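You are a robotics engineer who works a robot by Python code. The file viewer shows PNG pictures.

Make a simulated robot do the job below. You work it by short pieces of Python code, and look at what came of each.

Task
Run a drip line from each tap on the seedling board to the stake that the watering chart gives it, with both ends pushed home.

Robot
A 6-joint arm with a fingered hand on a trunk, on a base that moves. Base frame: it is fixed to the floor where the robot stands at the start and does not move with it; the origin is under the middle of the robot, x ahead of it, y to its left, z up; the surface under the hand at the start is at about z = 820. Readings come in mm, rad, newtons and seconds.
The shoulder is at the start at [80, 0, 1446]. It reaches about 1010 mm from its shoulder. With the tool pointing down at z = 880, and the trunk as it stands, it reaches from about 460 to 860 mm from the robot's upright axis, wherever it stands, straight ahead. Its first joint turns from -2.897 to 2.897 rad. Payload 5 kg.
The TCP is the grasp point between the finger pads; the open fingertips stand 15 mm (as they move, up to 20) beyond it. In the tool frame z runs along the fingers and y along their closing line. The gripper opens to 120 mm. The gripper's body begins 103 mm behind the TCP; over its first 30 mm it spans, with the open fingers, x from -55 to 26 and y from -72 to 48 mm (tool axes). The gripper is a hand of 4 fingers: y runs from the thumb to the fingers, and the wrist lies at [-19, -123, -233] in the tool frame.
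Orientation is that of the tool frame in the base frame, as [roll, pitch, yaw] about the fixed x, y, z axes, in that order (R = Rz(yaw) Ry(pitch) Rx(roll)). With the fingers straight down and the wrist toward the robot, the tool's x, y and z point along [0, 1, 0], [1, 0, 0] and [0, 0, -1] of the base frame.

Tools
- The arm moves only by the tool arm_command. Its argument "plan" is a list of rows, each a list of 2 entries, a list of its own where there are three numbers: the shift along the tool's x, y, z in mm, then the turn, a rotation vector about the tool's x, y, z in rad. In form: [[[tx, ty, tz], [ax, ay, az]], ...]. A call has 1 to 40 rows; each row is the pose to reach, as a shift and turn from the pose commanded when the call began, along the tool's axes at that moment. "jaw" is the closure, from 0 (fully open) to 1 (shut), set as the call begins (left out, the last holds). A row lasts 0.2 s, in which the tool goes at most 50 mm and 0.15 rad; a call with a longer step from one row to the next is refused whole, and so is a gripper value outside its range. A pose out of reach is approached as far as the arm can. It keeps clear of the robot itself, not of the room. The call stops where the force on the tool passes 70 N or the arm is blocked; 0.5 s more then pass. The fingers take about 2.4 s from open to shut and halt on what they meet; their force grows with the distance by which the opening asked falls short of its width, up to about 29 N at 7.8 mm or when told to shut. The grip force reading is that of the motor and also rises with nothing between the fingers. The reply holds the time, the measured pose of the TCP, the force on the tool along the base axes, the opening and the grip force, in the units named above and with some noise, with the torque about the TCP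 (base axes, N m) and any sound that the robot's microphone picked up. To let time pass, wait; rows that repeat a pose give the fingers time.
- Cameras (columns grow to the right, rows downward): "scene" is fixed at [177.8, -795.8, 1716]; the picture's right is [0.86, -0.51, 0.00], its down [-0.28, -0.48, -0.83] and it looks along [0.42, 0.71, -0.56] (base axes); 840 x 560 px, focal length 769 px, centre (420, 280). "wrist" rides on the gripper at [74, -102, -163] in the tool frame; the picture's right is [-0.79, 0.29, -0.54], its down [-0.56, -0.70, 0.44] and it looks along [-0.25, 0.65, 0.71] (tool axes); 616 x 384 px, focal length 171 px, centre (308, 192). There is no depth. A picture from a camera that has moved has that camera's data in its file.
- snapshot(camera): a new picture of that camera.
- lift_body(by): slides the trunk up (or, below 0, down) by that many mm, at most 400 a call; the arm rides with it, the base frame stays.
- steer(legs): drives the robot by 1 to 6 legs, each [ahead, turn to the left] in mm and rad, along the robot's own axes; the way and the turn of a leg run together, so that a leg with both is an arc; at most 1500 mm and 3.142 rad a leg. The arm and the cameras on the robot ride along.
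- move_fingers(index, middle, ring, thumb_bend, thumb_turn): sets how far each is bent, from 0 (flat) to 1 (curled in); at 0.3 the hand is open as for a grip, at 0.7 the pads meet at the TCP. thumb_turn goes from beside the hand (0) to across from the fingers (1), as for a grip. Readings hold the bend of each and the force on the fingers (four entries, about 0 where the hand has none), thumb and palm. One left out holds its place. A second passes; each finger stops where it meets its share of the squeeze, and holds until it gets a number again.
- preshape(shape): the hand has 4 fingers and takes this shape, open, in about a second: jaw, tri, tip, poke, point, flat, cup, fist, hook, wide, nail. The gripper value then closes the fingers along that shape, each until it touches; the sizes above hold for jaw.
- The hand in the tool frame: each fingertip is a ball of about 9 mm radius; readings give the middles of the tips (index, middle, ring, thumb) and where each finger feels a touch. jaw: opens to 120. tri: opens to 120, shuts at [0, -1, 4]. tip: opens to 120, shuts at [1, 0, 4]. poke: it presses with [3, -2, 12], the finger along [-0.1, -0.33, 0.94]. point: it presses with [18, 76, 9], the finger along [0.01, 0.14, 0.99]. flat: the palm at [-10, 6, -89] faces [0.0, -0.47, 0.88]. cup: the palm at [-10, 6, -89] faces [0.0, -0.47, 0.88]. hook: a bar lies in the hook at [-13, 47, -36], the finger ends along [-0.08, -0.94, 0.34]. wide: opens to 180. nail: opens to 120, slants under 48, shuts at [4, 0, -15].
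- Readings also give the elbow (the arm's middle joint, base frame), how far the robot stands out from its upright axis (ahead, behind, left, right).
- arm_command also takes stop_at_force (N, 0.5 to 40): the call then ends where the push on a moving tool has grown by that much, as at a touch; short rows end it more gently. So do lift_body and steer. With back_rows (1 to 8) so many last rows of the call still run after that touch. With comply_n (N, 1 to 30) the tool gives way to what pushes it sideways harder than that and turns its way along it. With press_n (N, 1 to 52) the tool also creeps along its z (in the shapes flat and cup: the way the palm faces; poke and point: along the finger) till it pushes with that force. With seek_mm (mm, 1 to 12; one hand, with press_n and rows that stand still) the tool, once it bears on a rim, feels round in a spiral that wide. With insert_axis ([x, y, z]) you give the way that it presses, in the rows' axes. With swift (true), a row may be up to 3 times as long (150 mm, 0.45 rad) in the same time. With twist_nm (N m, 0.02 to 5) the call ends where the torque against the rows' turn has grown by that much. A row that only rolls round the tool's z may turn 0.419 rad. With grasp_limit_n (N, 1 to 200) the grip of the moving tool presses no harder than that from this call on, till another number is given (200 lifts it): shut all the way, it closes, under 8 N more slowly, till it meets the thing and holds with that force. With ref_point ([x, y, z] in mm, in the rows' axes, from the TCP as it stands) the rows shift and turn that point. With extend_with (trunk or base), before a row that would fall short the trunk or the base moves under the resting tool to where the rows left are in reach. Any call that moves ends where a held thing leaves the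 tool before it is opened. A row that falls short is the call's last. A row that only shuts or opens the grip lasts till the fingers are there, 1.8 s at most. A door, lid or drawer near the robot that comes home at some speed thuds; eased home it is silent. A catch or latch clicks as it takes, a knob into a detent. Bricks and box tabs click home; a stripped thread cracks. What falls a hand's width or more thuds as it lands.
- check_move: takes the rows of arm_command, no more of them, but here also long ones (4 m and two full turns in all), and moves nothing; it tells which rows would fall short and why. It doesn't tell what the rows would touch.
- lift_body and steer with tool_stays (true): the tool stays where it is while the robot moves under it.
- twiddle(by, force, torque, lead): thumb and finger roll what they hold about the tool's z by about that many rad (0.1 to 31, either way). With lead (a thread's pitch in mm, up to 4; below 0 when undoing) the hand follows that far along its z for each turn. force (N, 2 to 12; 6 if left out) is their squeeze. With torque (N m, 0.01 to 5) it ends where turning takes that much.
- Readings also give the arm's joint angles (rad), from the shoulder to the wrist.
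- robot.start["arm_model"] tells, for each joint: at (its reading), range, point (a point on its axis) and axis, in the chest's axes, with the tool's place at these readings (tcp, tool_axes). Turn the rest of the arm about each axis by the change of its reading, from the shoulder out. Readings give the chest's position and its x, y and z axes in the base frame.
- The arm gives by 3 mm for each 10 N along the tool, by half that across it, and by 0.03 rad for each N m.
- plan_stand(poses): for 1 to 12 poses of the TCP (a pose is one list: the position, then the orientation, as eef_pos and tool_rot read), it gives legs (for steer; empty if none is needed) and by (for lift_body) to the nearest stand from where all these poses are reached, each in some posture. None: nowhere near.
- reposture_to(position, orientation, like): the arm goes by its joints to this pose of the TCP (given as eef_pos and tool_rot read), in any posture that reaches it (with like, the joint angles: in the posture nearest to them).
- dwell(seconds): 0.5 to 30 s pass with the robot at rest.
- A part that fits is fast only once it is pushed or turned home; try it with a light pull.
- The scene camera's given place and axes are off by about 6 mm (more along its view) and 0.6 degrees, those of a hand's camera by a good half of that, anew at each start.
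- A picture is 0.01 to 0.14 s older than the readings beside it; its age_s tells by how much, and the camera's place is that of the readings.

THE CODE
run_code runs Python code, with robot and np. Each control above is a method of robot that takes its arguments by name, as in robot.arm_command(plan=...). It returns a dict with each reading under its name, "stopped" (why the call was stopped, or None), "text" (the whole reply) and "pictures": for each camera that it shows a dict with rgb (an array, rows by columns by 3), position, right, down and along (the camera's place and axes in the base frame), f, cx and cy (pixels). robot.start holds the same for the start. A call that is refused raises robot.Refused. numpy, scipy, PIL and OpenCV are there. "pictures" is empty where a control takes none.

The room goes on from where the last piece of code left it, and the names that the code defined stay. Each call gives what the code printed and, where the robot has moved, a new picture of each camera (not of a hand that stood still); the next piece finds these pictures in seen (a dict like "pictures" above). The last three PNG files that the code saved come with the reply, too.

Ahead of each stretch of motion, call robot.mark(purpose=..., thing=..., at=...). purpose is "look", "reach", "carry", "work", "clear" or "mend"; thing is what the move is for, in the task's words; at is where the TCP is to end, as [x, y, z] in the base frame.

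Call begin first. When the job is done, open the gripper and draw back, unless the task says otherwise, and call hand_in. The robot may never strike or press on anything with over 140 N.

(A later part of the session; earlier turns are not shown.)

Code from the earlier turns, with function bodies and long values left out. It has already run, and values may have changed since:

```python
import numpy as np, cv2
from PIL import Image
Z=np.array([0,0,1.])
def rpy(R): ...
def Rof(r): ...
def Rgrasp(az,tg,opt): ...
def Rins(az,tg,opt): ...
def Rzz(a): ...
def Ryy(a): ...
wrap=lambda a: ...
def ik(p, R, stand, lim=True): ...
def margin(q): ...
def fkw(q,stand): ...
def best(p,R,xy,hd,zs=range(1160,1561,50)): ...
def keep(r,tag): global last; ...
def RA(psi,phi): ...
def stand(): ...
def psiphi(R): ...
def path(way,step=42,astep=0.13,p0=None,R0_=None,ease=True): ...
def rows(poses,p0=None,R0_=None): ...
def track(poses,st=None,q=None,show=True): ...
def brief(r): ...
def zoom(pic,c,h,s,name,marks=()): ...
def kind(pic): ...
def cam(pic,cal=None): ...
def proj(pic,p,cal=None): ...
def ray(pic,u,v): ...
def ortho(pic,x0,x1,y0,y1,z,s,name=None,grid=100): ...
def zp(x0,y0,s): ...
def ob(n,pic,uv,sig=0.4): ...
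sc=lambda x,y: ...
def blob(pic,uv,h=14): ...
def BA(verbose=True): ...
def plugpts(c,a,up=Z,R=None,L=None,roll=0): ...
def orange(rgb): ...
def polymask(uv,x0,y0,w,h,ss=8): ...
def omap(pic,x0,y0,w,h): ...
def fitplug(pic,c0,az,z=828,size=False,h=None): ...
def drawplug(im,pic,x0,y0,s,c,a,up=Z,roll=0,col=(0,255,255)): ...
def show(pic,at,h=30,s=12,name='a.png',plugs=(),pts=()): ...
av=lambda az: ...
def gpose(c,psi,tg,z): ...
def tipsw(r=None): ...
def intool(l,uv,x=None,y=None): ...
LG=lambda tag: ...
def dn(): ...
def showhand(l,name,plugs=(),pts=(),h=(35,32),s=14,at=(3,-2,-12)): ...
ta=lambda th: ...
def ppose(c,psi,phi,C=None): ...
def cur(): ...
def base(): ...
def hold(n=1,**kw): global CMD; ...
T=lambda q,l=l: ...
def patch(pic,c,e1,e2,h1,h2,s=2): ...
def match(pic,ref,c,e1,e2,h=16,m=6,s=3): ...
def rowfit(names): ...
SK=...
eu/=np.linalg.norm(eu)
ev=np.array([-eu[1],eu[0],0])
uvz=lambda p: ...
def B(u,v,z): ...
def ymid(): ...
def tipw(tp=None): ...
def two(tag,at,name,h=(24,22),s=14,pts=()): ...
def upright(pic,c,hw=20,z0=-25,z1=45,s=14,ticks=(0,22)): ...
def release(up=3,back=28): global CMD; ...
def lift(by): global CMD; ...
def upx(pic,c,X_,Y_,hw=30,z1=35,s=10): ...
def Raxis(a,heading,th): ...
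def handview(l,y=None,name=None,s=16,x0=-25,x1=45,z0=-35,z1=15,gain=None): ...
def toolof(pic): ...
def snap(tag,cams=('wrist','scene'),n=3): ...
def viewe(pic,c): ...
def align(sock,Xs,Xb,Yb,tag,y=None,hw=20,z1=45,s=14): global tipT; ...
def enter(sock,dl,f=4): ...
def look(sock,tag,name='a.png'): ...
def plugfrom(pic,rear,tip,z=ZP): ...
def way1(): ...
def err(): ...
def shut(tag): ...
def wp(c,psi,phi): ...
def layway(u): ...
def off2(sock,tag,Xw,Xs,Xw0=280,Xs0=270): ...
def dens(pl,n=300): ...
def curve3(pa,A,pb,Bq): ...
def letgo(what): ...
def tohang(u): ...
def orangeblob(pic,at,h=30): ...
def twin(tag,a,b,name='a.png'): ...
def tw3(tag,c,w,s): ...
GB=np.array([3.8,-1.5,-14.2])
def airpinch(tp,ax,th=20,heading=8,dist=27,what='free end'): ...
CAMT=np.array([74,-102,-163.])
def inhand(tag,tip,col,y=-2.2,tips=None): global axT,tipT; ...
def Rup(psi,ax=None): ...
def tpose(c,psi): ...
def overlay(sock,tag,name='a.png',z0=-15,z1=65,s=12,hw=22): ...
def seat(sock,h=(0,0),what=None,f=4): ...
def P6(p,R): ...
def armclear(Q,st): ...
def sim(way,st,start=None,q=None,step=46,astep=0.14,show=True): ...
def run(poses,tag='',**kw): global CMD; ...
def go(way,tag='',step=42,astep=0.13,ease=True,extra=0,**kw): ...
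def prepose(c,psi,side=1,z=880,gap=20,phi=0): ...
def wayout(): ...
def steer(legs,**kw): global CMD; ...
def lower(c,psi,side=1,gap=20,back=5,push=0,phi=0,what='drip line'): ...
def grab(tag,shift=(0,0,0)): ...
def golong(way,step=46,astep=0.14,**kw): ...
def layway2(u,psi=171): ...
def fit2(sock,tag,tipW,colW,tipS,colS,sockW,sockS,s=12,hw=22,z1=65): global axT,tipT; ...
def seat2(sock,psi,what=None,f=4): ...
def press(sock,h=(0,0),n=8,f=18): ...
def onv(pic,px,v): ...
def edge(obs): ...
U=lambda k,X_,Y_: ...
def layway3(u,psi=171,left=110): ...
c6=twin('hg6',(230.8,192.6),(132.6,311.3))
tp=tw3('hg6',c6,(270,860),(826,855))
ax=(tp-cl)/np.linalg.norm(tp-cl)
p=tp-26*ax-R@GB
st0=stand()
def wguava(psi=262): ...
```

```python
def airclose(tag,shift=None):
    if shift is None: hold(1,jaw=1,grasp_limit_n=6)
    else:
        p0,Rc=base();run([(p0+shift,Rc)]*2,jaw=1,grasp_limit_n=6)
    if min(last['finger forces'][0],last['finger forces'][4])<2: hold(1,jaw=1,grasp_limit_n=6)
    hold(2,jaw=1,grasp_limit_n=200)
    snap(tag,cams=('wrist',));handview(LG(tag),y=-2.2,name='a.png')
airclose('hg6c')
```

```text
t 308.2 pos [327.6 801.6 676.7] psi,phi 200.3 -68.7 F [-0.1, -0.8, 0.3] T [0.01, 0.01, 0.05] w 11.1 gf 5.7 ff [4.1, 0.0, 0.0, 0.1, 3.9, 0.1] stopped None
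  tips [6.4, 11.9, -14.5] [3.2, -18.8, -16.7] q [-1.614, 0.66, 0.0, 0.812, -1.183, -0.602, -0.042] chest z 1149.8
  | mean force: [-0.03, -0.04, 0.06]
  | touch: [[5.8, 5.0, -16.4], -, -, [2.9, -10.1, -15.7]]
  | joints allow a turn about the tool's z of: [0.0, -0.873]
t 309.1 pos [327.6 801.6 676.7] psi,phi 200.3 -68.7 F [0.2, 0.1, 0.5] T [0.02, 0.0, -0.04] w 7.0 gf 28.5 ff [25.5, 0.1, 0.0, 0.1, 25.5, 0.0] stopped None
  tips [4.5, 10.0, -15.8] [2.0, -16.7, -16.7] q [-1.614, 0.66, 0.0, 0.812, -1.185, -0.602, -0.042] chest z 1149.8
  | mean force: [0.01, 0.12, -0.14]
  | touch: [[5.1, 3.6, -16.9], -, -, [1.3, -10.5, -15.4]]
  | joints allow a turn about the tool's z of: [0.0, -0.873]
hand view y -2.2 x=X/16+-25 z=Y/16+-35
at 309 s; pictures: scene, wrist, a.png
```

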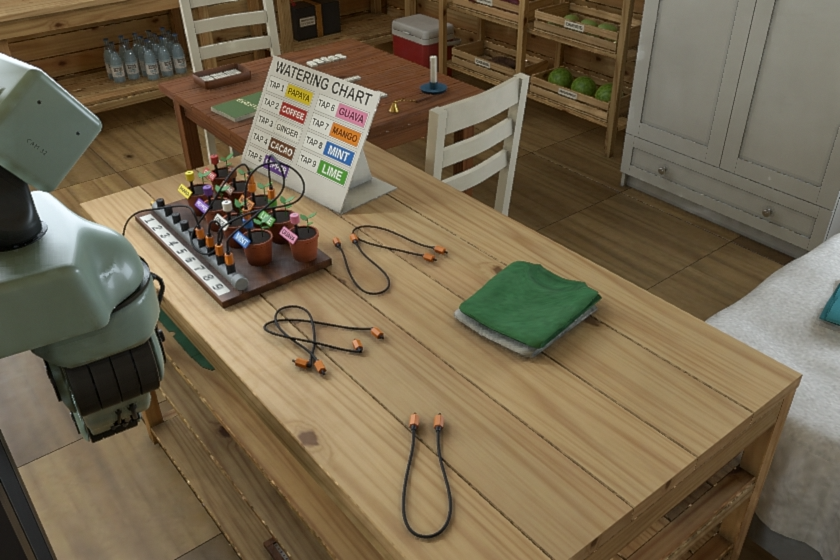

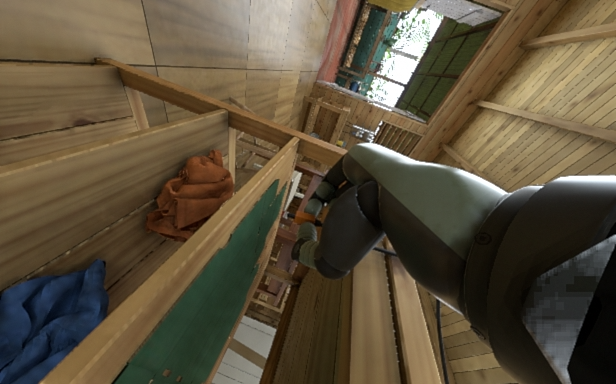

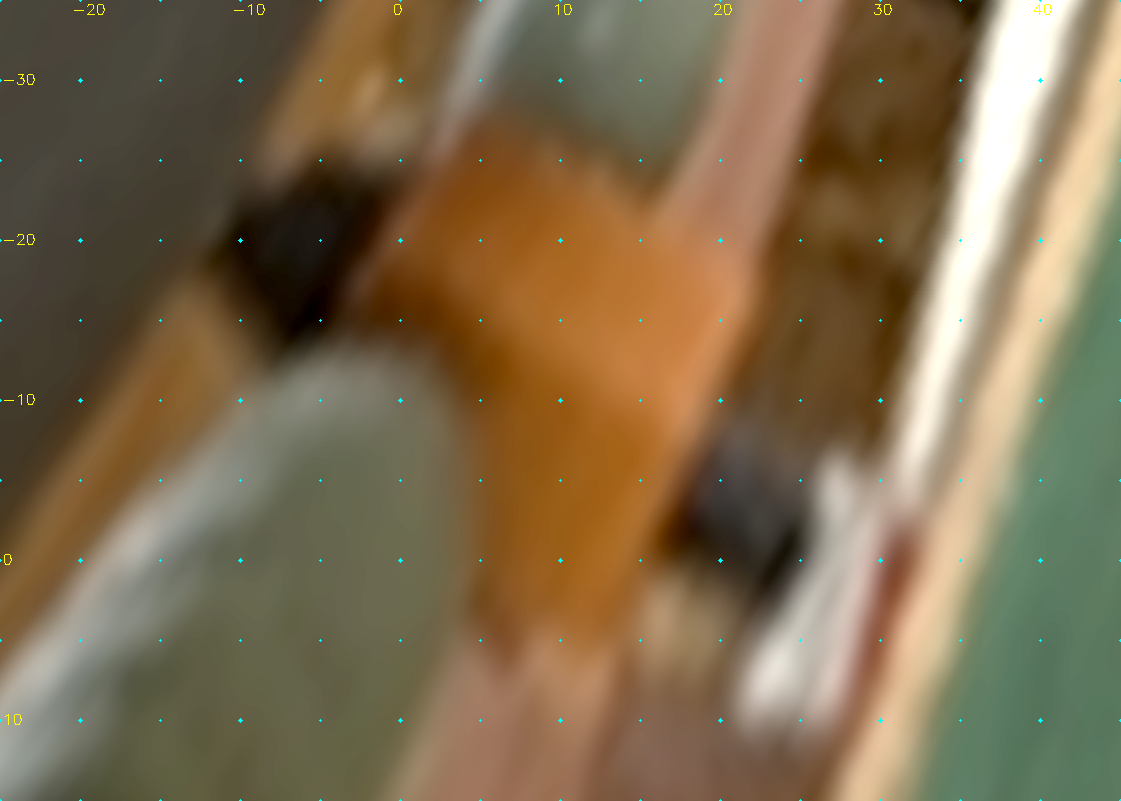

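```python
inhand('hg6c',(25,-0.5),(-6,-19.5),tips=np.array([[5.1,10.6,-15.3],[0,0,0],[0,0,0],[2.2,-16.2,-17]]))
wg=wguava(262)
robot.mark(purpose='carry',thing='free end of the drip line from tap 6 to the guava stake',at=[float(v) for v in wg[-1][0]])
p0,Rc=base()
go([(p0-ev*30+10*Z,Rc),ppose(B(-264,-198,725),194,-70,GB)],step=30)
lift(140)
go([tpose(B(-250,-185,915),190)]+wg[:5],step=38,astep=0.12)
P=snap('rg',n=1)
zoom(P['scene'],(270,185),(95,85),5,'a.png');zoom(P['wrist'],(290,200),(130,130),4,'b.png')
```

```text
tip [26.7 -5.9 -6.4] collar [ -6.5  -1.5 -18.6] axis [0.932, -0.123, 0.342] pitch 20.2 side -7.0 tip-pinch 25.2
rows 4 margin 0.79 maxjump 0.11 elbow z 847 wrist z 781 end q [-1.73, 0.68, 0.0, 0.91, -1.19, -0.85, -0.05]
t 310.5 pos [277.3 789.2 723.5] psi,phi 194.4 -69.9 F [-0.1, 0.6, -0.7] T [-0.01, -0.01, 0.01] w 6.7 gf 28.7 ff [25.1, 0.0, 0.1, 0.0, 25.3, 0.1] stopped None
  tips [4.5, 10.0, -15.8] [2.0, -16.7, -16.7] q [-1.73, 0.672, 0.0, 0.913, -1.182, -0.845, -0.058] chest z 1149.8
  | touch: [[4.3, 3.8, -17.0], -, -, [2.3, -10.2, -15.8]]
  | joints allow a turn about the tool's z of: [0.524, -1.047]
  err [ 0.1  1.1 -0.2] [-0.4  0.1 -0. ]
t 312.5 pos [277.1 788.7 865.4] psi,phi 194.4 -69.9 F [0.2, 0.7, 0.4] T [0.0, 0.02, -0.01] w 6.3 gf 29.5 ff [25.3, 0.0, 0.0, 0.0, 25.3, 0.0] stopped None
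  tips [4.7, 10.2, -14.7] [2.0, -16.7, -16.7] q [-1.73, 0.675, 0.0, 0.906, -1.187, -0.843, -0.051] chest z 1291.8
  | touch: [[5.1, 4.9, -16.3], -, -, [3.2, -9.8, -15.8]]
rows 21 margin 0.29 maxjump 0.25 elbow z 975 wrist z 977 end q [-0.45, 0.72, 0.0, 1.27, 1.42, -1.72, -2.42]
t 317.1 pos [ 666.6  504.5 1033.5] psi,phi 260.0 -69.9 F [-1.0, 0.0, -0.6] T [-0.02, 0.01, 0.0] w 5.2 gf 28.1 ff [28.0, 0.1, 0.1, 0.1, 27.9, 0.0] stopped None
  tips [4.7, 10.2, -14.7] [1.2, -15.7, -17.6] q [-0.45, 0.726, 0.0, 1.272, 1.417, -1.719, -2.417] chest z 1290.9
  | touch: [[5.1, 5.1, -16.0], -, -, [2.0, -9.1, -15.9]]
  | joints allow a turn about the tool's z of: [2.094, -0.873]
  err [0.7 1.7 0.1] [-0.1  0.1  0. ]
a.png origin 175 100 scale 5
b.png origin 160 70 scale 4
at 317 s; pictures: scene, wrist, a.png, b.png
```

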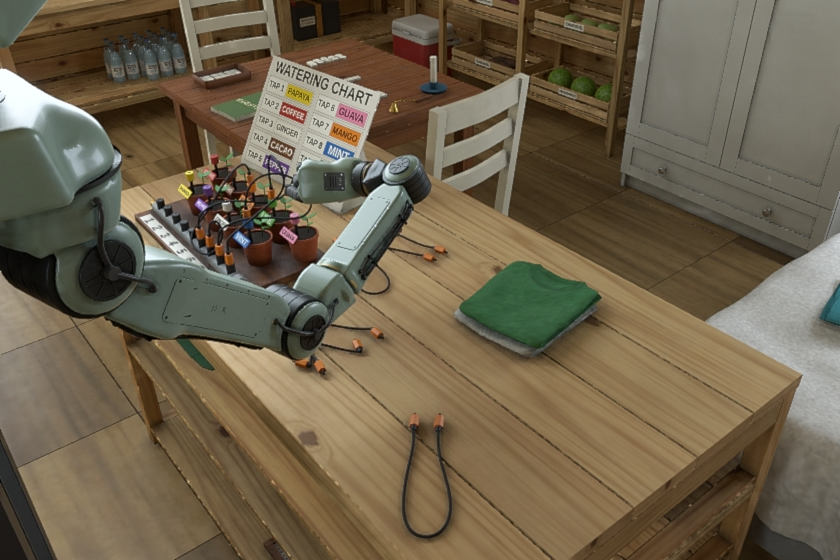

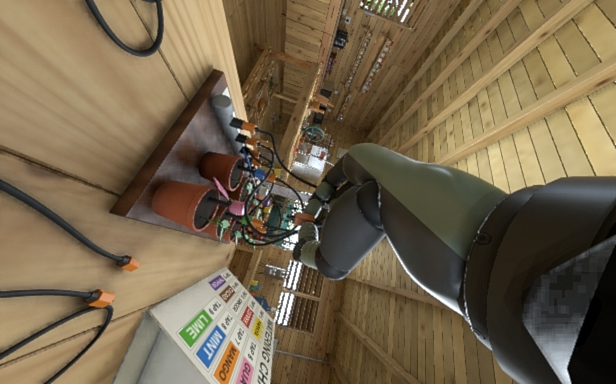

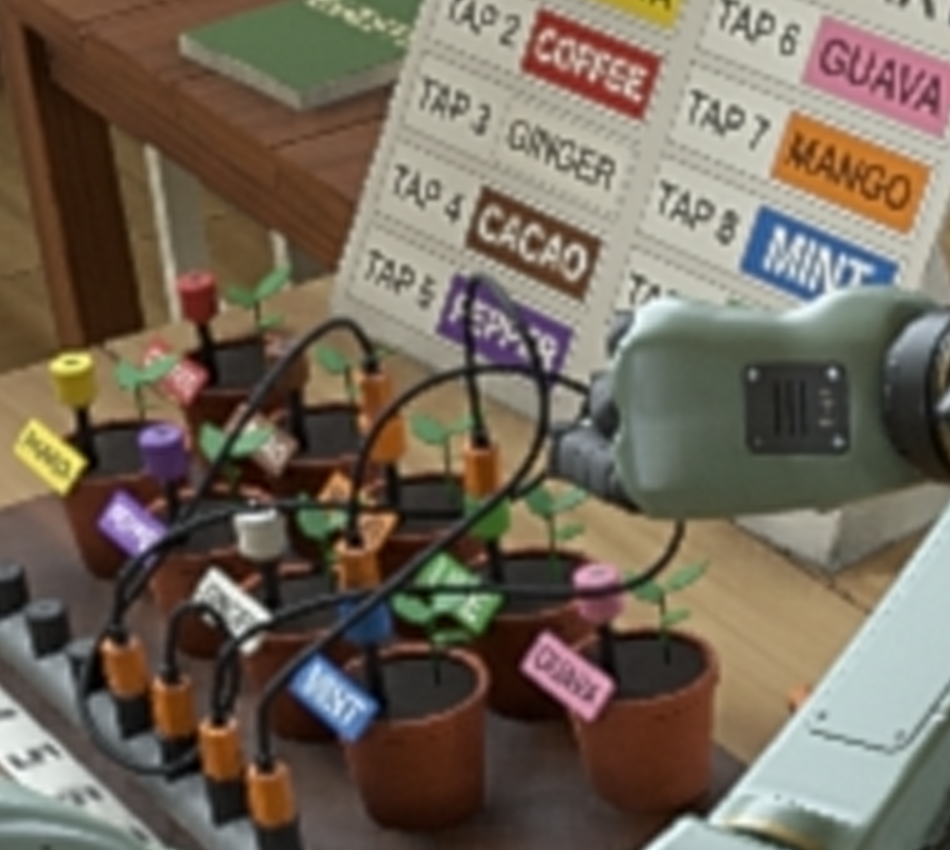

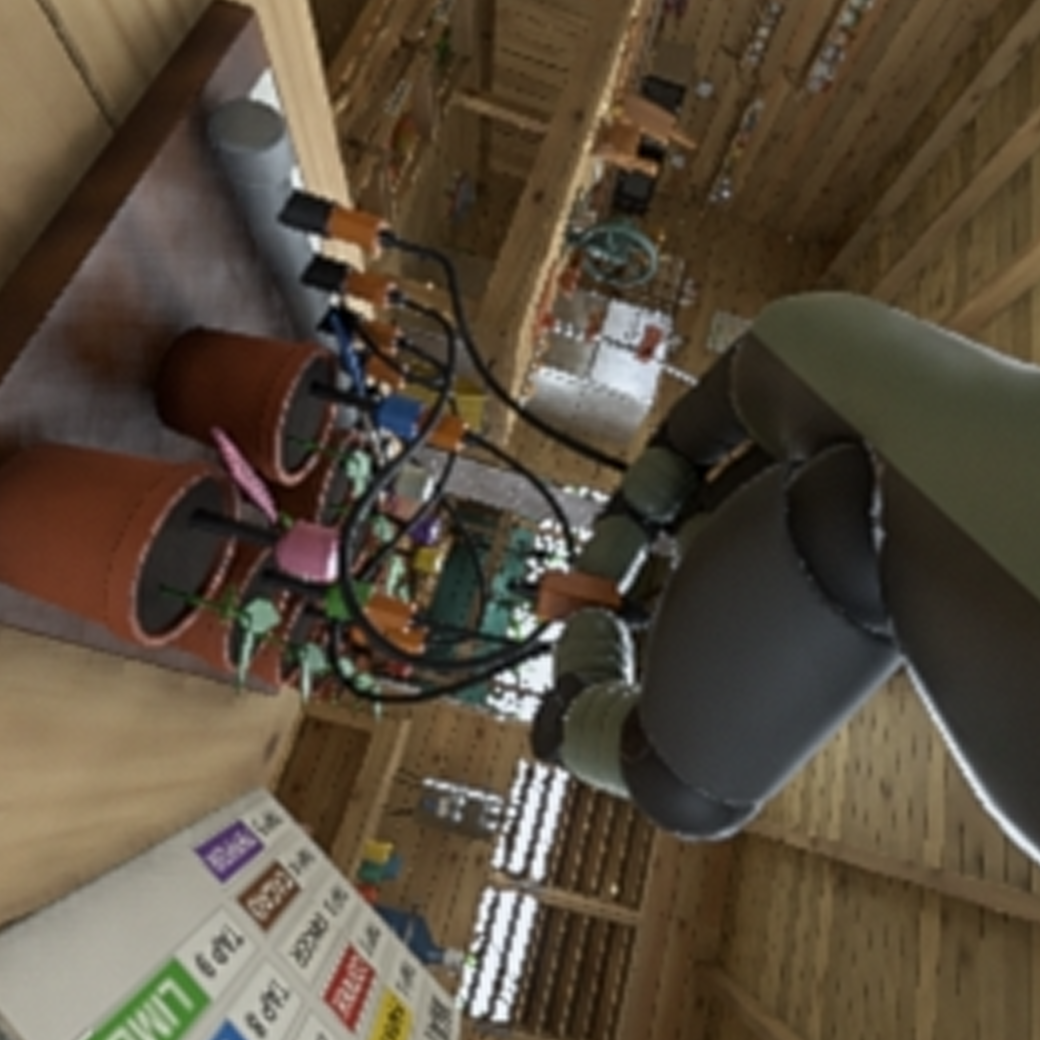

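```python
P=snap('rg2',n=4)
zoom(P['scene'],(275,205),(50,42),11,'a.png');zoom(P['wrist'],(265,205),(50,50),10,'b.png')
```

```text
a.png origin 225 163 scale 11
b.png origin 215 155 scale 10
at 317 s; pictures: a.png, b.png
```

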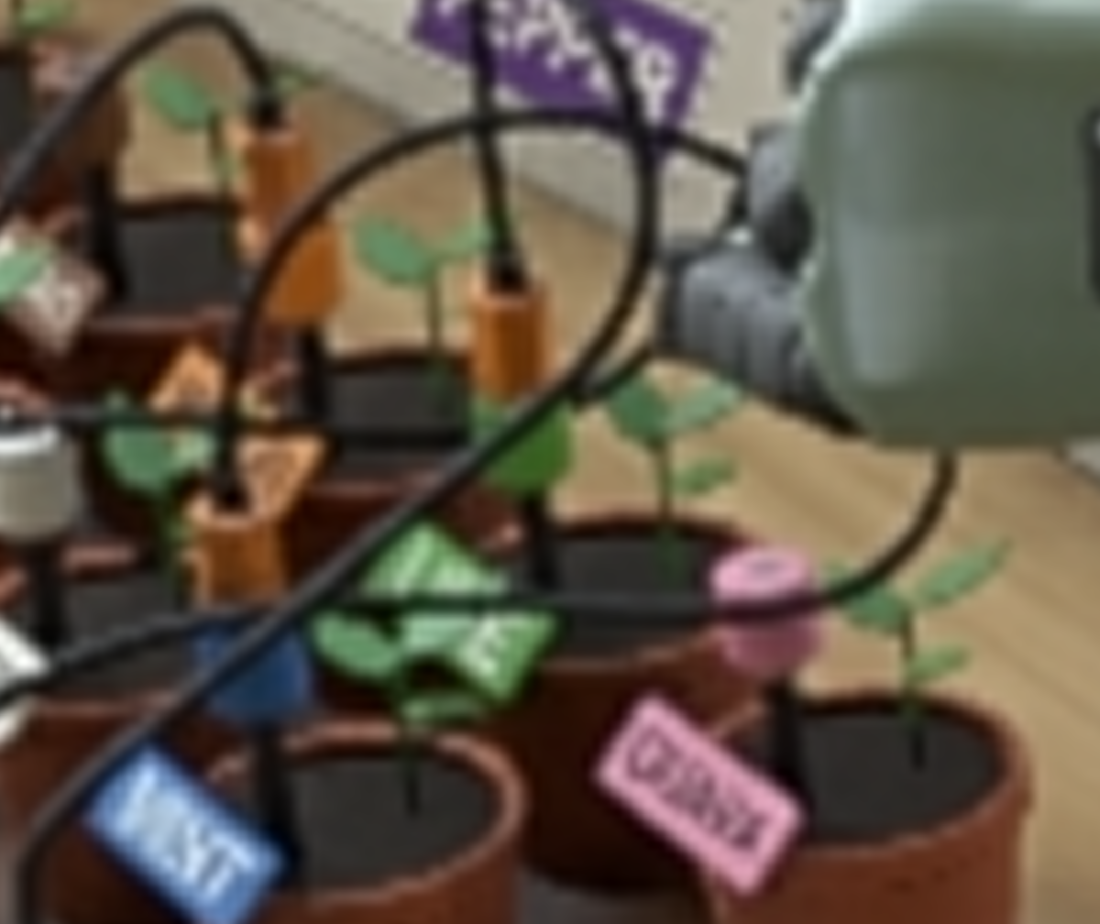

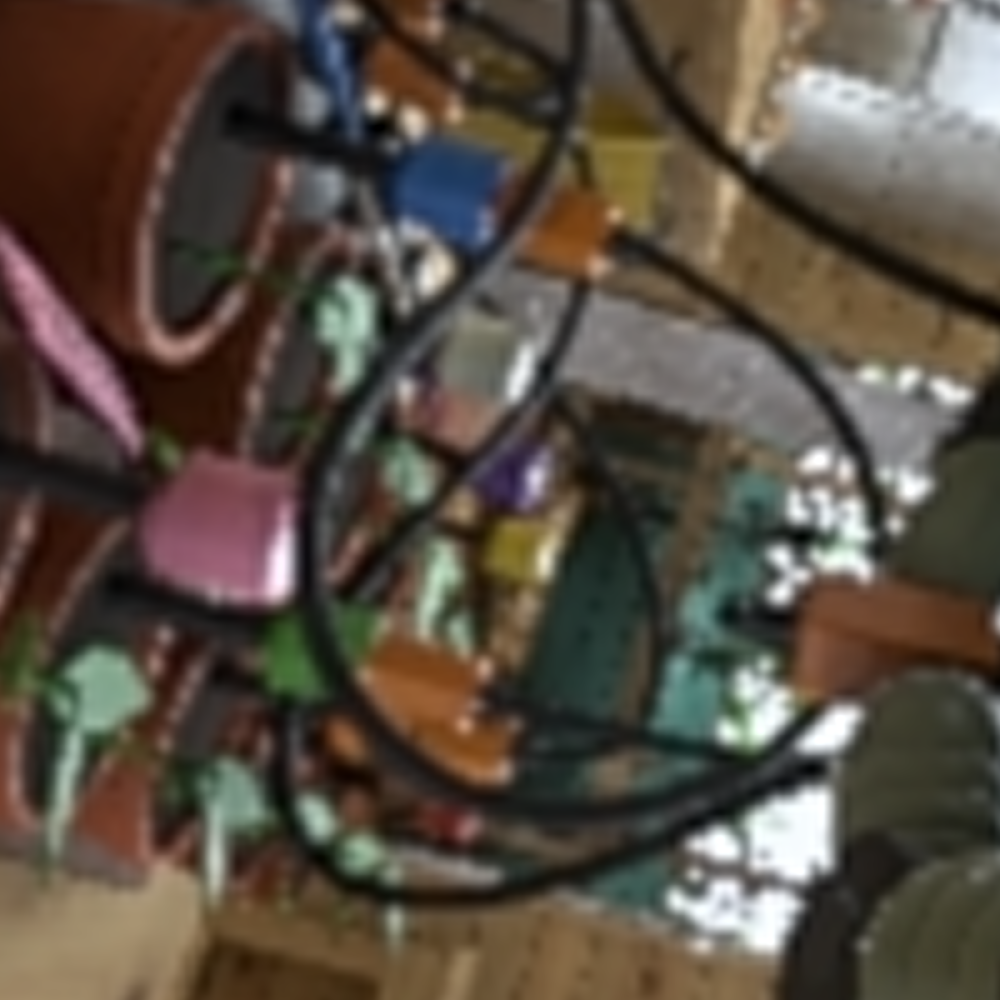

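```python
f=zp(225,163,11);g=zp(215,155,10)
W8=[g(*p) for p in [(575,60),(545,180),(450,290),(360,400),(315,500),(325,620),(390,730),(480,800),(600,812),(720,785),(820,715)]]
S8=[f(*p) for p in [(0,700),(150,635),(330,603),(520,605),(720,610),(850,592),(920,530),(948,450)]]
print('line 8 lower');curve3(P['scene'],S8,P['wrist'],W8)
print();curve3(P['wrist'],W8,P['scene'],S8)
print('line 8 upper');curve3(P['scene'],[f(*p) for p in [(240,350),(300,220),(420,135),(560,112),(680,140),(745,175)]],P['wrist'],[g(*p) for p in [(620,240),(720,295),(810,390),(865,490),(885,570),(865,650),(820,715)]])
print('line 6');curve3(P['scene'],[f(*p) for p in [(60,420),(300,425),(460,440),(580,400),(655,348),(740,200)]],P['wrist'],[g(*p) for p in [(583,290),(545,380),(450,500),(350,600),(295,700),(290,790),(340,870),(430,897),(560,875),(700,820),(830,765)]])
print(uvz(tipw()),uvz(tipsw()[0]),uvz(tipsw()[3]))
handview(LG('rg2'),y=-2.2,name='a.png')
```

```text
line 8 lower
[]
[[-29.0, 45.0, 952.0]]
[[-10.0, 73.0, 957.0]]
[[24.0, 95.0, 963.0]]
[[34.0, 130.0, 954.0]]
[[42.0, 153.0, 953.0]]
[[41.0, 169.0, 960.0]]
[[36.0, 180.0, 971.0]]

[[-34.0, 38.0, 949.0]]
[[7.0, 84.0, 960.0]]
[[28.0, 116.0, 957.0]]
[[37.0, 139.0, 953.0]]
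[[43.0, 155.0, 953.0]]
[[41.0, 170.0, 960.0]]
[]
[]
[]
[]
[]
line 8 upper
[[-41.0, 77.0, 996.0]]
[[-41.0, 92.0, 1018.0]]
[[-31.0, 114.0, 1032.0]]
[[-16.0, 135.0, 1036.0]]
[[4.0, 149.0, 1033.0]]
[[21.0, 152.0, 1031.0]]
line 6
[[-110.0, 68.0, 956.0]]
[[-78.0, 103.0, 956.0]]
[[-67.0, 130.0, 948.0]]
[[-93.0, 169.0, 933.0]]
[[-90.0, 186.0, 940.0]]
[[-61.0, 193.0, 982.0]]
[  83.5  162.1 1010.2] [  79.6  149.6 1035.5] [  89.1  174.  1036.6]
hand view y -2.2 x=X/16+-25 z=Y/16+-35
at 317 s; pictures: a.png
```

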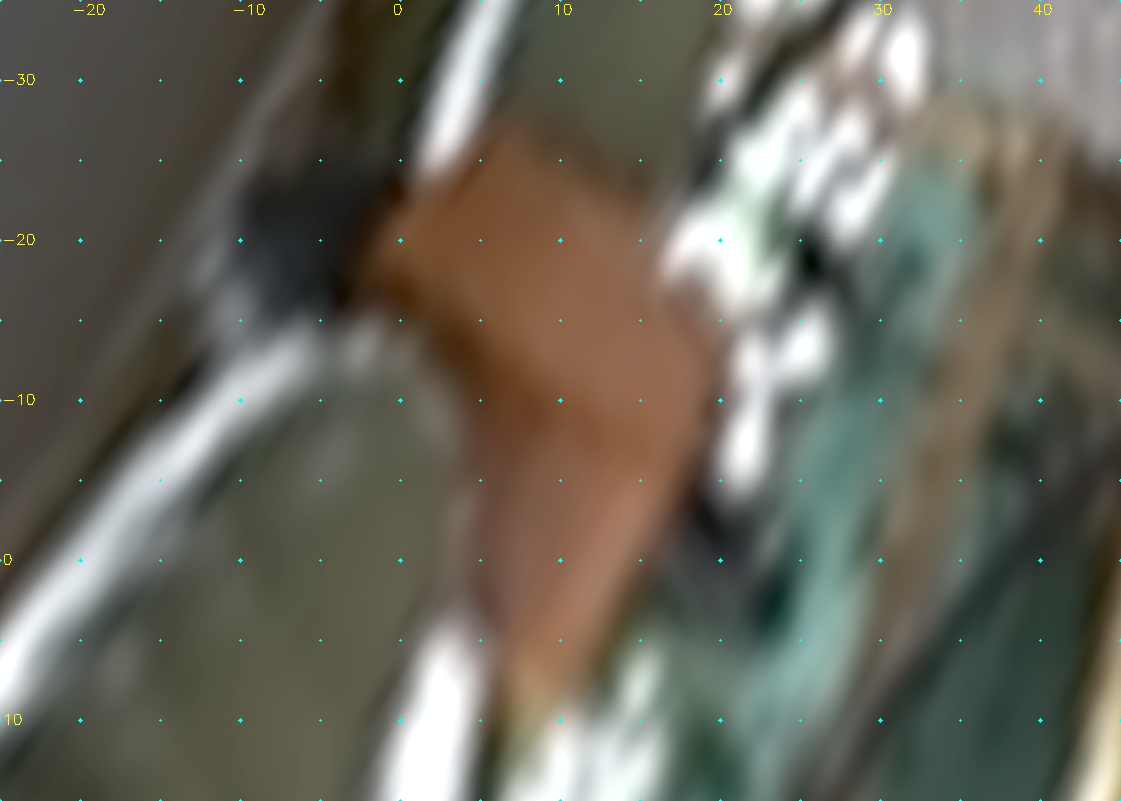

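```python
inhand('rg2',(23.5,3),(-5.5,-20.5),tips=np.array([[4.7,10.2,-14.9],[0,0,0],[0,0,0],[1.6,-16.0,-17.3]]))
ps=262
w=[tpose(B(68,172,1045),ps),tpose(B(25,182,1052),ps),tpose(B(-5,178,1036),ps),tpose(B(-3,168,1003),ps),tpose(SK['guava']+14*Z,ps)]
t=sim(w,stand(),step=22);print(psiphi(w[-1][1]),uvz(w[-1][0]+w[-1][1]@CAMT))
assert t['margin']>0.1
robot.mark(purpose='carry',thing='free end of the drip line from tap 6 to the guava stake',at=[float(v) for v in w[-1][0]])
go(w,step=22)
P=snap('abguava',n=1);overlay('guava','abguava');zoom(P['wrist'],(290,215),(60,60),8,'b.png');zoom(P['scene'],(275,205),(60,50),9,'c.png')
```

```text
tip [25.6 -6.6 -4.2] collar [ -6.   -1.5 -19.5] axis [0.89, -0.145, 0.431] pitch 25.8 side -8.3 tip-pinch 25.6
rows 11 margin 0.23 maxjump 0.07 elbow z 1024 wrist z 1080 end q [-0.57, 0.82, 0.0, 0.99, 1.32, -1.65, -2.52]
   clearance 140 [ 407.  -74. 1024.]
(np.float64(262.0), np.float64(-64.3889787552102)) [194.2 203.  970. ]
rows 11 margin 0.23 maxjump 0.08 elbow z 1023 wrist z 1080 end q [-0.57, 0.82, 0.0, 0.99, 1.32, -1.65, -2.52]
t 319.7 pos [649.1 577.1 981.1] psi,phi 262.1 -64.3 F [1.0, 0.3, 0.4] T [0.0, 0.02, 0.02] w 5.2 gf 29.1 ff [28.1, 0.1, 0.1, 0.0, 28.1, 0.0] stopped None
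  tips [4.7, 10.2, -14.7] [1.2, -15.7, -17.6] q [-0.571, 0.822, 0.0, 0.977, 1.323, -1.651, -2.527] chest z 1290.9
  | touch: [[4.6, 4.7, -16.5], -, -, [2.1, -8.6, -16.2]]
  | joints allow a turn about the tool's z of: [1.92, -0.698]
  err [0.7 0.7 0.8] [-0.1  0.1  0. ]
b.png origin 230 155 scale 8
c.png origin 215 155 scale 9
at 320 s; pictures: scene, wrist, a.png, b.png, c.png
```

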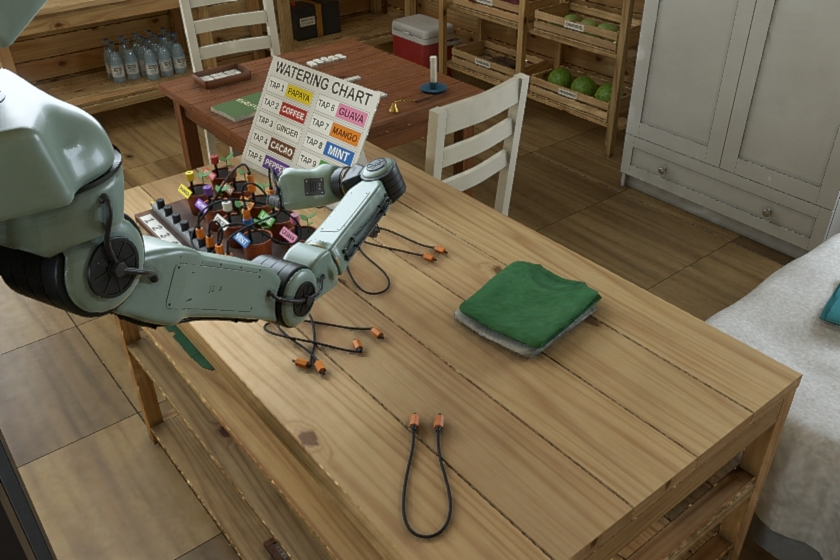

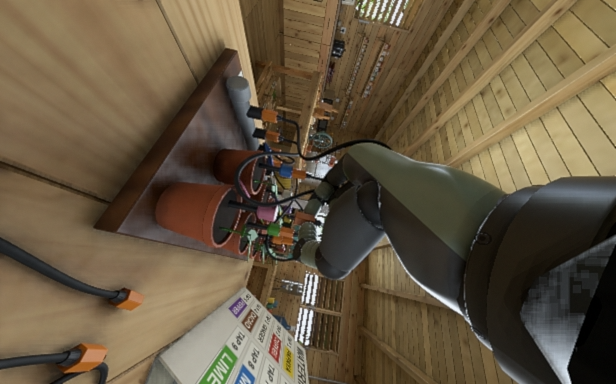

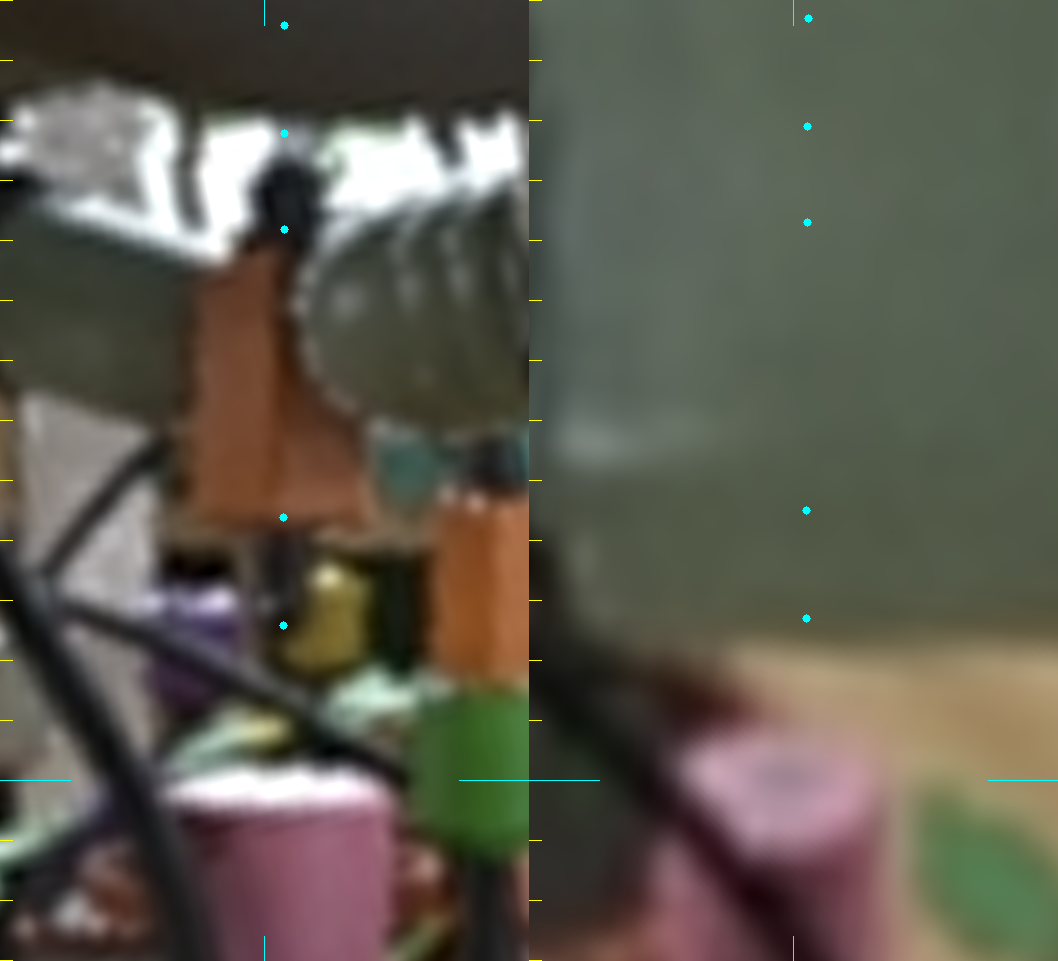

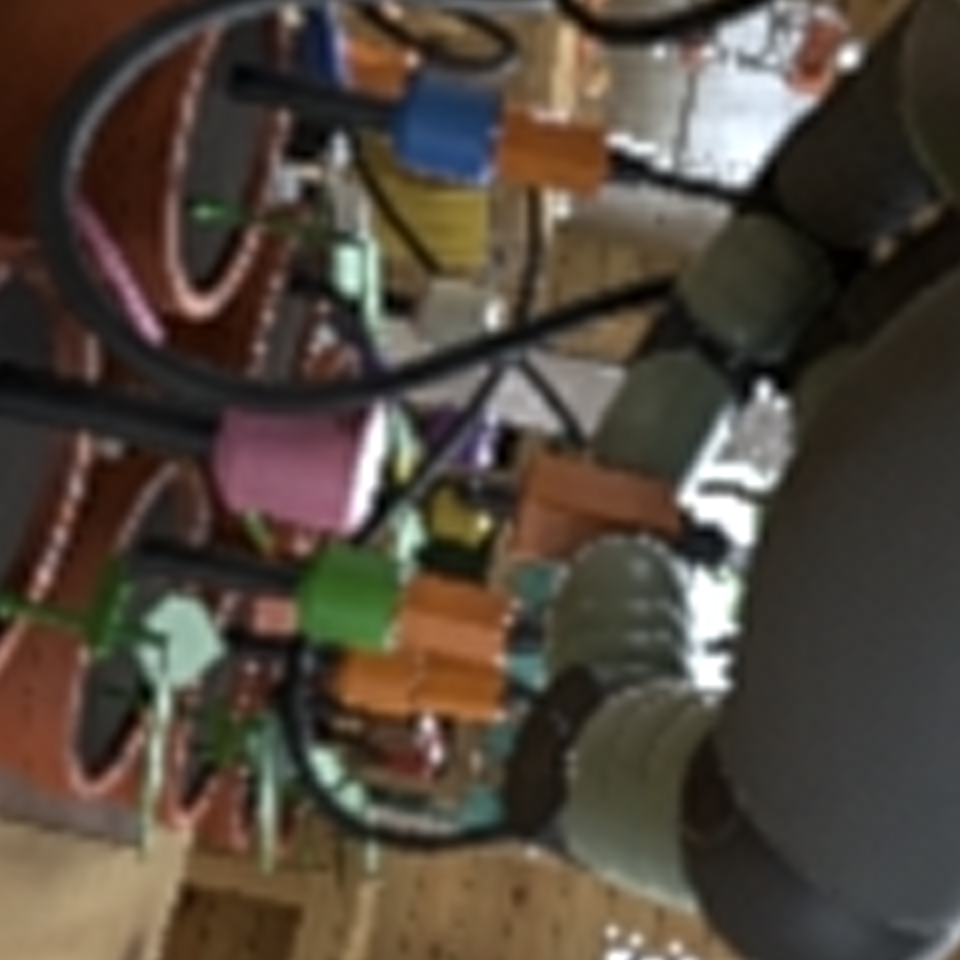

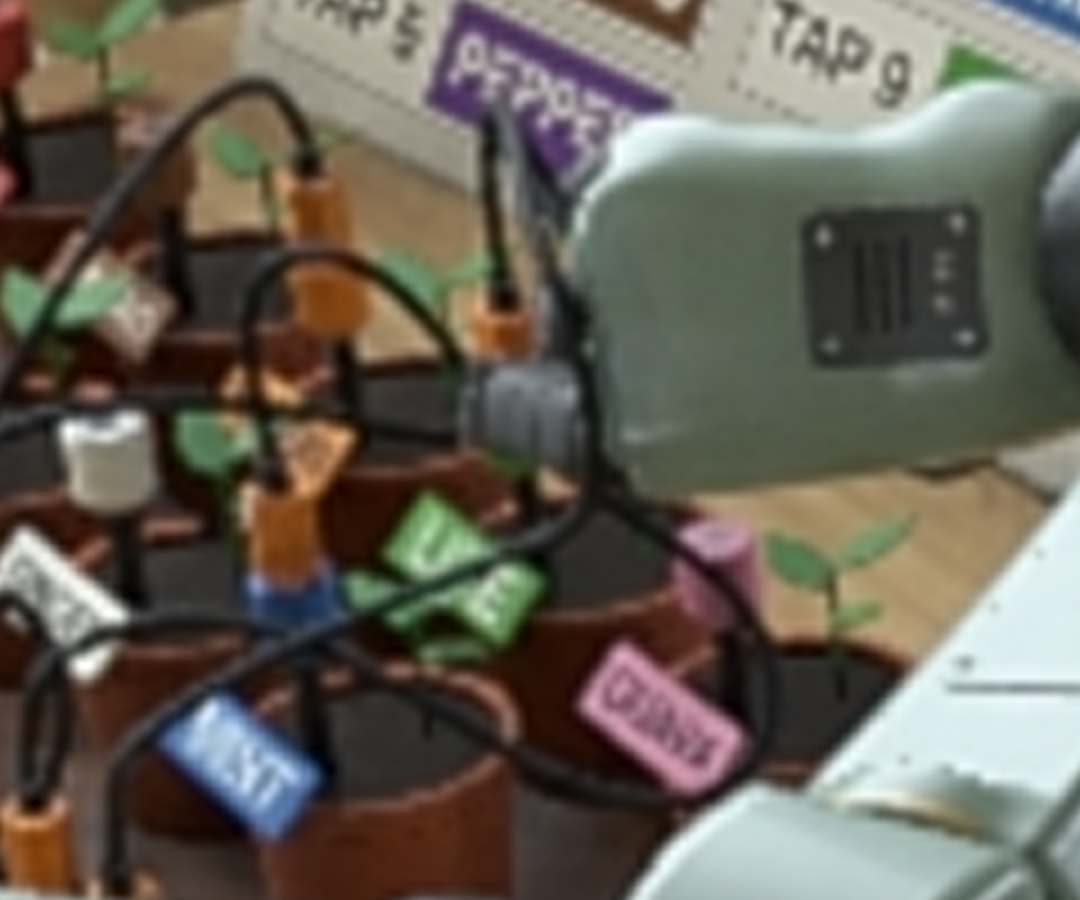

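```python
e1,d1=viewe(LG('abguava')['pics']['wrist'],SK['guava']);o=tipw()-SK['guava'];print(o,o@e1,o@d1)
h=-0.15*e1+(-0.3-o@d1)*d1
d=seat('guava',h[:2],'drip line into the guava stake')
snap('inguava',cams=('wrist',),n=2);Image.fromarray(upright(LG('inguava')['pics']['wrist'],SK['guava'],ticks=(0,))).save('a.png')
if d[2]<-1.2:
    ok=press('guava');look('guava','inguava2','b.png')
```

```text
[ 1.5  0.7 12.8] 1.6380069108792579 0.05812461867295843
rows 7 margin 0.36 maxjump 0.01 elbow z 1037 wrist z 1060 end q [-0.57, 0.81, 0.0, 0.94, 1.32, -1.64, -2.58]
t 321.8 pos [648.5 576.9 965. ] psi,phi 262.1 -64.2 F [0.9, 0.8, -0.3] T [0.01, 0.04, 0.04] w 5.1 gf 29.0 ff [28.2, 0.0, 0.0, 0.0, 27.9, 0.0] stopped stopped in row 7: the force on the tool changed by as much as was asked; the commanded pose now lies on the row's line, as far along as the tool got
  tips [4.7, 10.2, -14.7] [1.2, -15.7, -17.6] q [-0.572, 0.815, 0.0, 0.942, 1.318, -1.641, -2.564] chest z 1290.8
  | touch: [[4.6, 5.1, -16.9], -, -, [1.6, -9.0, -16.5]]
  | joints allow a turn about the tool's z of: [1.92, -0.698]
  | stopped in row 7: the force on the tool changed by as much as was asked; the commanded pose now lies on the row's line, as far along as the tool got
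tip rel [ 0.   0.5 -1.3]
rows 8 margin 0.37 maxjump 0.00 elbow z 1040 wrist z 1065 end q [-0.57, 0.82, 0.0, 0.94, 1.32, -1.64, -2.57]
t 323.6 pos [647.7 577.3 957.4] psi,phi 262.0 -64.5 F [-1.2, -0.2, 16.4] T [-0.24, 0.09, -0.02] w 5.7 gf 29.3 ff [28.1, 0.0, 0.0, 0.0, 27.3, 0.0] stopped None
  tips [4.7, 10.2, -14.7] [-1.3, -14.6, -16.8] q [-0.572, 0.815, 0.0, 0.916, 1.318, -1.634, -2.594] chest z 1290.0
  | mean force: [-1.63, 0.08, 11.6]
  | touch: [[4.2, 5.5, -16.4], -, -, [-0.1, -9.3, -15.5]]
  | joints allow a turn about the tool's z of: [2.094, -0.524]
  | heard: snap
tip rel [-0.7  1.  -9. ] SNAP
at 324 s; pictures: scene, wrist, a.png, b.png
```

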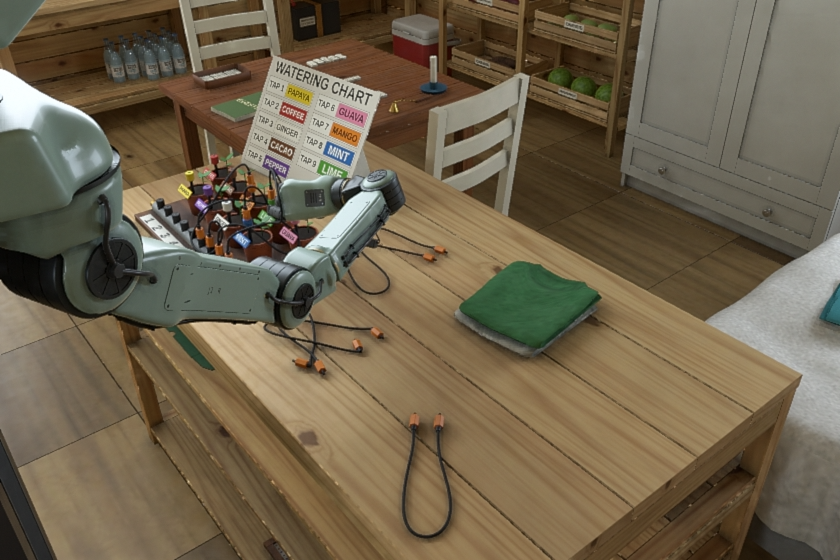

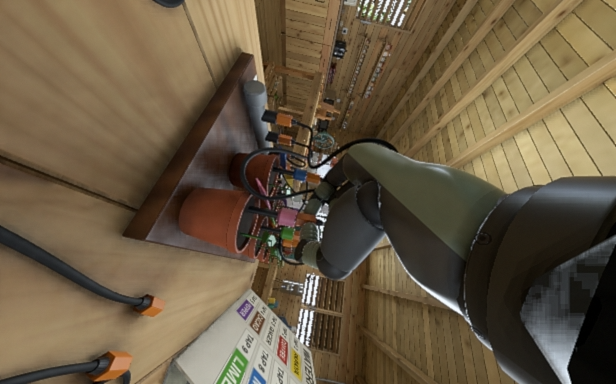

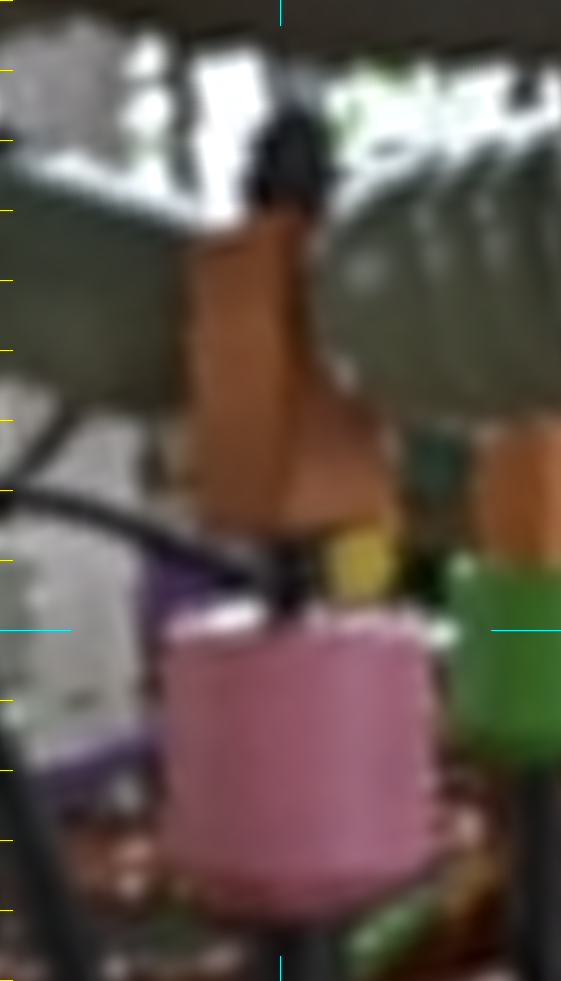

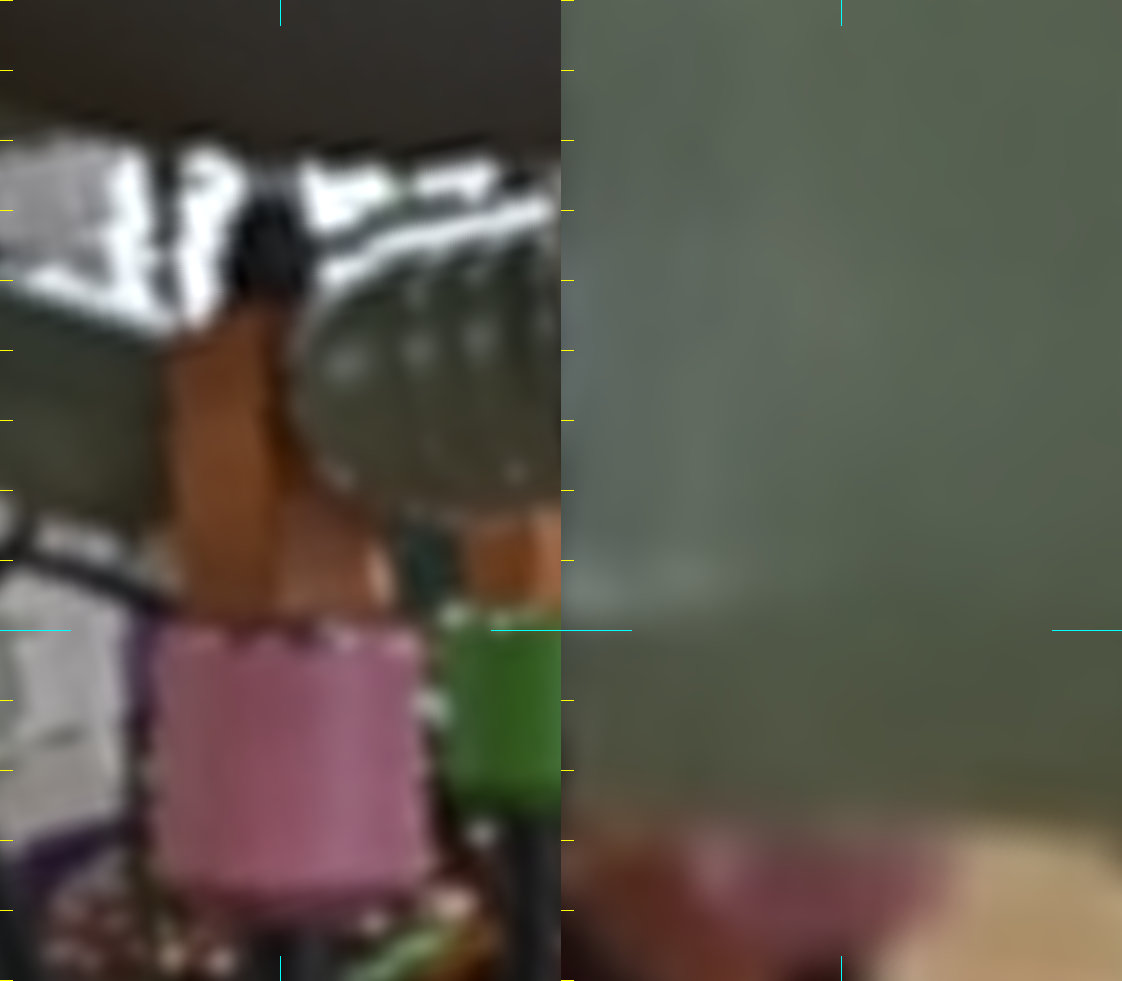

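```python
letgo('drip line in the guava stake')
p0,Rc=cur()
go([(p0-Rc[:,2]*35+2*Z,Rc),(p0-Rc[:,2]*75+eu*50,Rc)],step=30)
P=snap('outg',n=1)
zoom(P['scene'],(260,210),(85,70),6,'a.png');zoom(P['wrist'],(270,195),(90,90),5,'b.png')
```

```text
t 324.4 pos [649.3 576.8 958.7] psi,phi 262.1 -64.3 F [-1.1, -0.4, 2.6] T [-0.02, 0.06, 0.05] w 5.5 gf 29.3 ff [29.0, 0.1, 0.1, 0.0, 27.9, 0.0] stopped None
  tips [4.7, 10.2, -14.7] [-0.4, -16.7, -16.5] q [-0.572, 0.813, 0.0, 0.927, 1.318, -1.637, -2.58] chest z 1290.3
  | mean force: [-1.35, -0.68, 7.93]
  | touch: [[4.9, 5.6, -16.5], -, -, [1.4, -8.0, -16.5]]
  | joints allow a turn about the tool's z of: [1.92, -0.698]
t 325.8 pos [649.6 578.4 956.3] psi,phi 262.1 -64.3 F [-0.2, -0.2, 0.2] T [0.0, -0.01, 0.05] w 31.8 gf 0.1 ff [0.0, 0.0, 0.0, 0.0, 0.0, 0.0] stopped None
  tips [3.1, 26.1, -15.1] [3.1, -22.7, -16.1] q [-0.572, 0.815, 0.0, 0.922, 1.318, -1.635, -2.585] chest z 1290.5
  | mean force: [0.45, -0.33, 1.11]
  | joints allow a turn about the tool's z of: [1.92, -0.698]
rows 6 margin 0.17 maxjump 0.10 elbow z 996 wrist z 1064 end q [-0.41, 0.67, 0.0, 1.29, 1.39, -1.84, -2.4]
t 327.4 pos [651.7 461.2 989.6] psi,phi 262.0 -64.4 F [0.7, 0.3, 0.8] T [0.01, 0.0, 0.01] w 26.5 gf 0.1 ff [0.0, 0.0, 0.0, 0.0, 0.1, 0.0] stopped None
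  tips [4.8, 22.5, -16.0] [3.1, -22.7, -16.1] q [-0.408, 0.668, 0.0, 1.295, 1.395, -1.838, -2.395] chest z 1290.5
  | joints allow a turn about the tool's z of: [4.363, -0.524]
  err [-0.3 -0.2  0.8] [ 0.1 -0.1 -0. ]
a.png origin 175 140 scale 6
b.png origin 180 105 scale 5
at 328 s; pictures: scene, wrist, a.png, b.png
```

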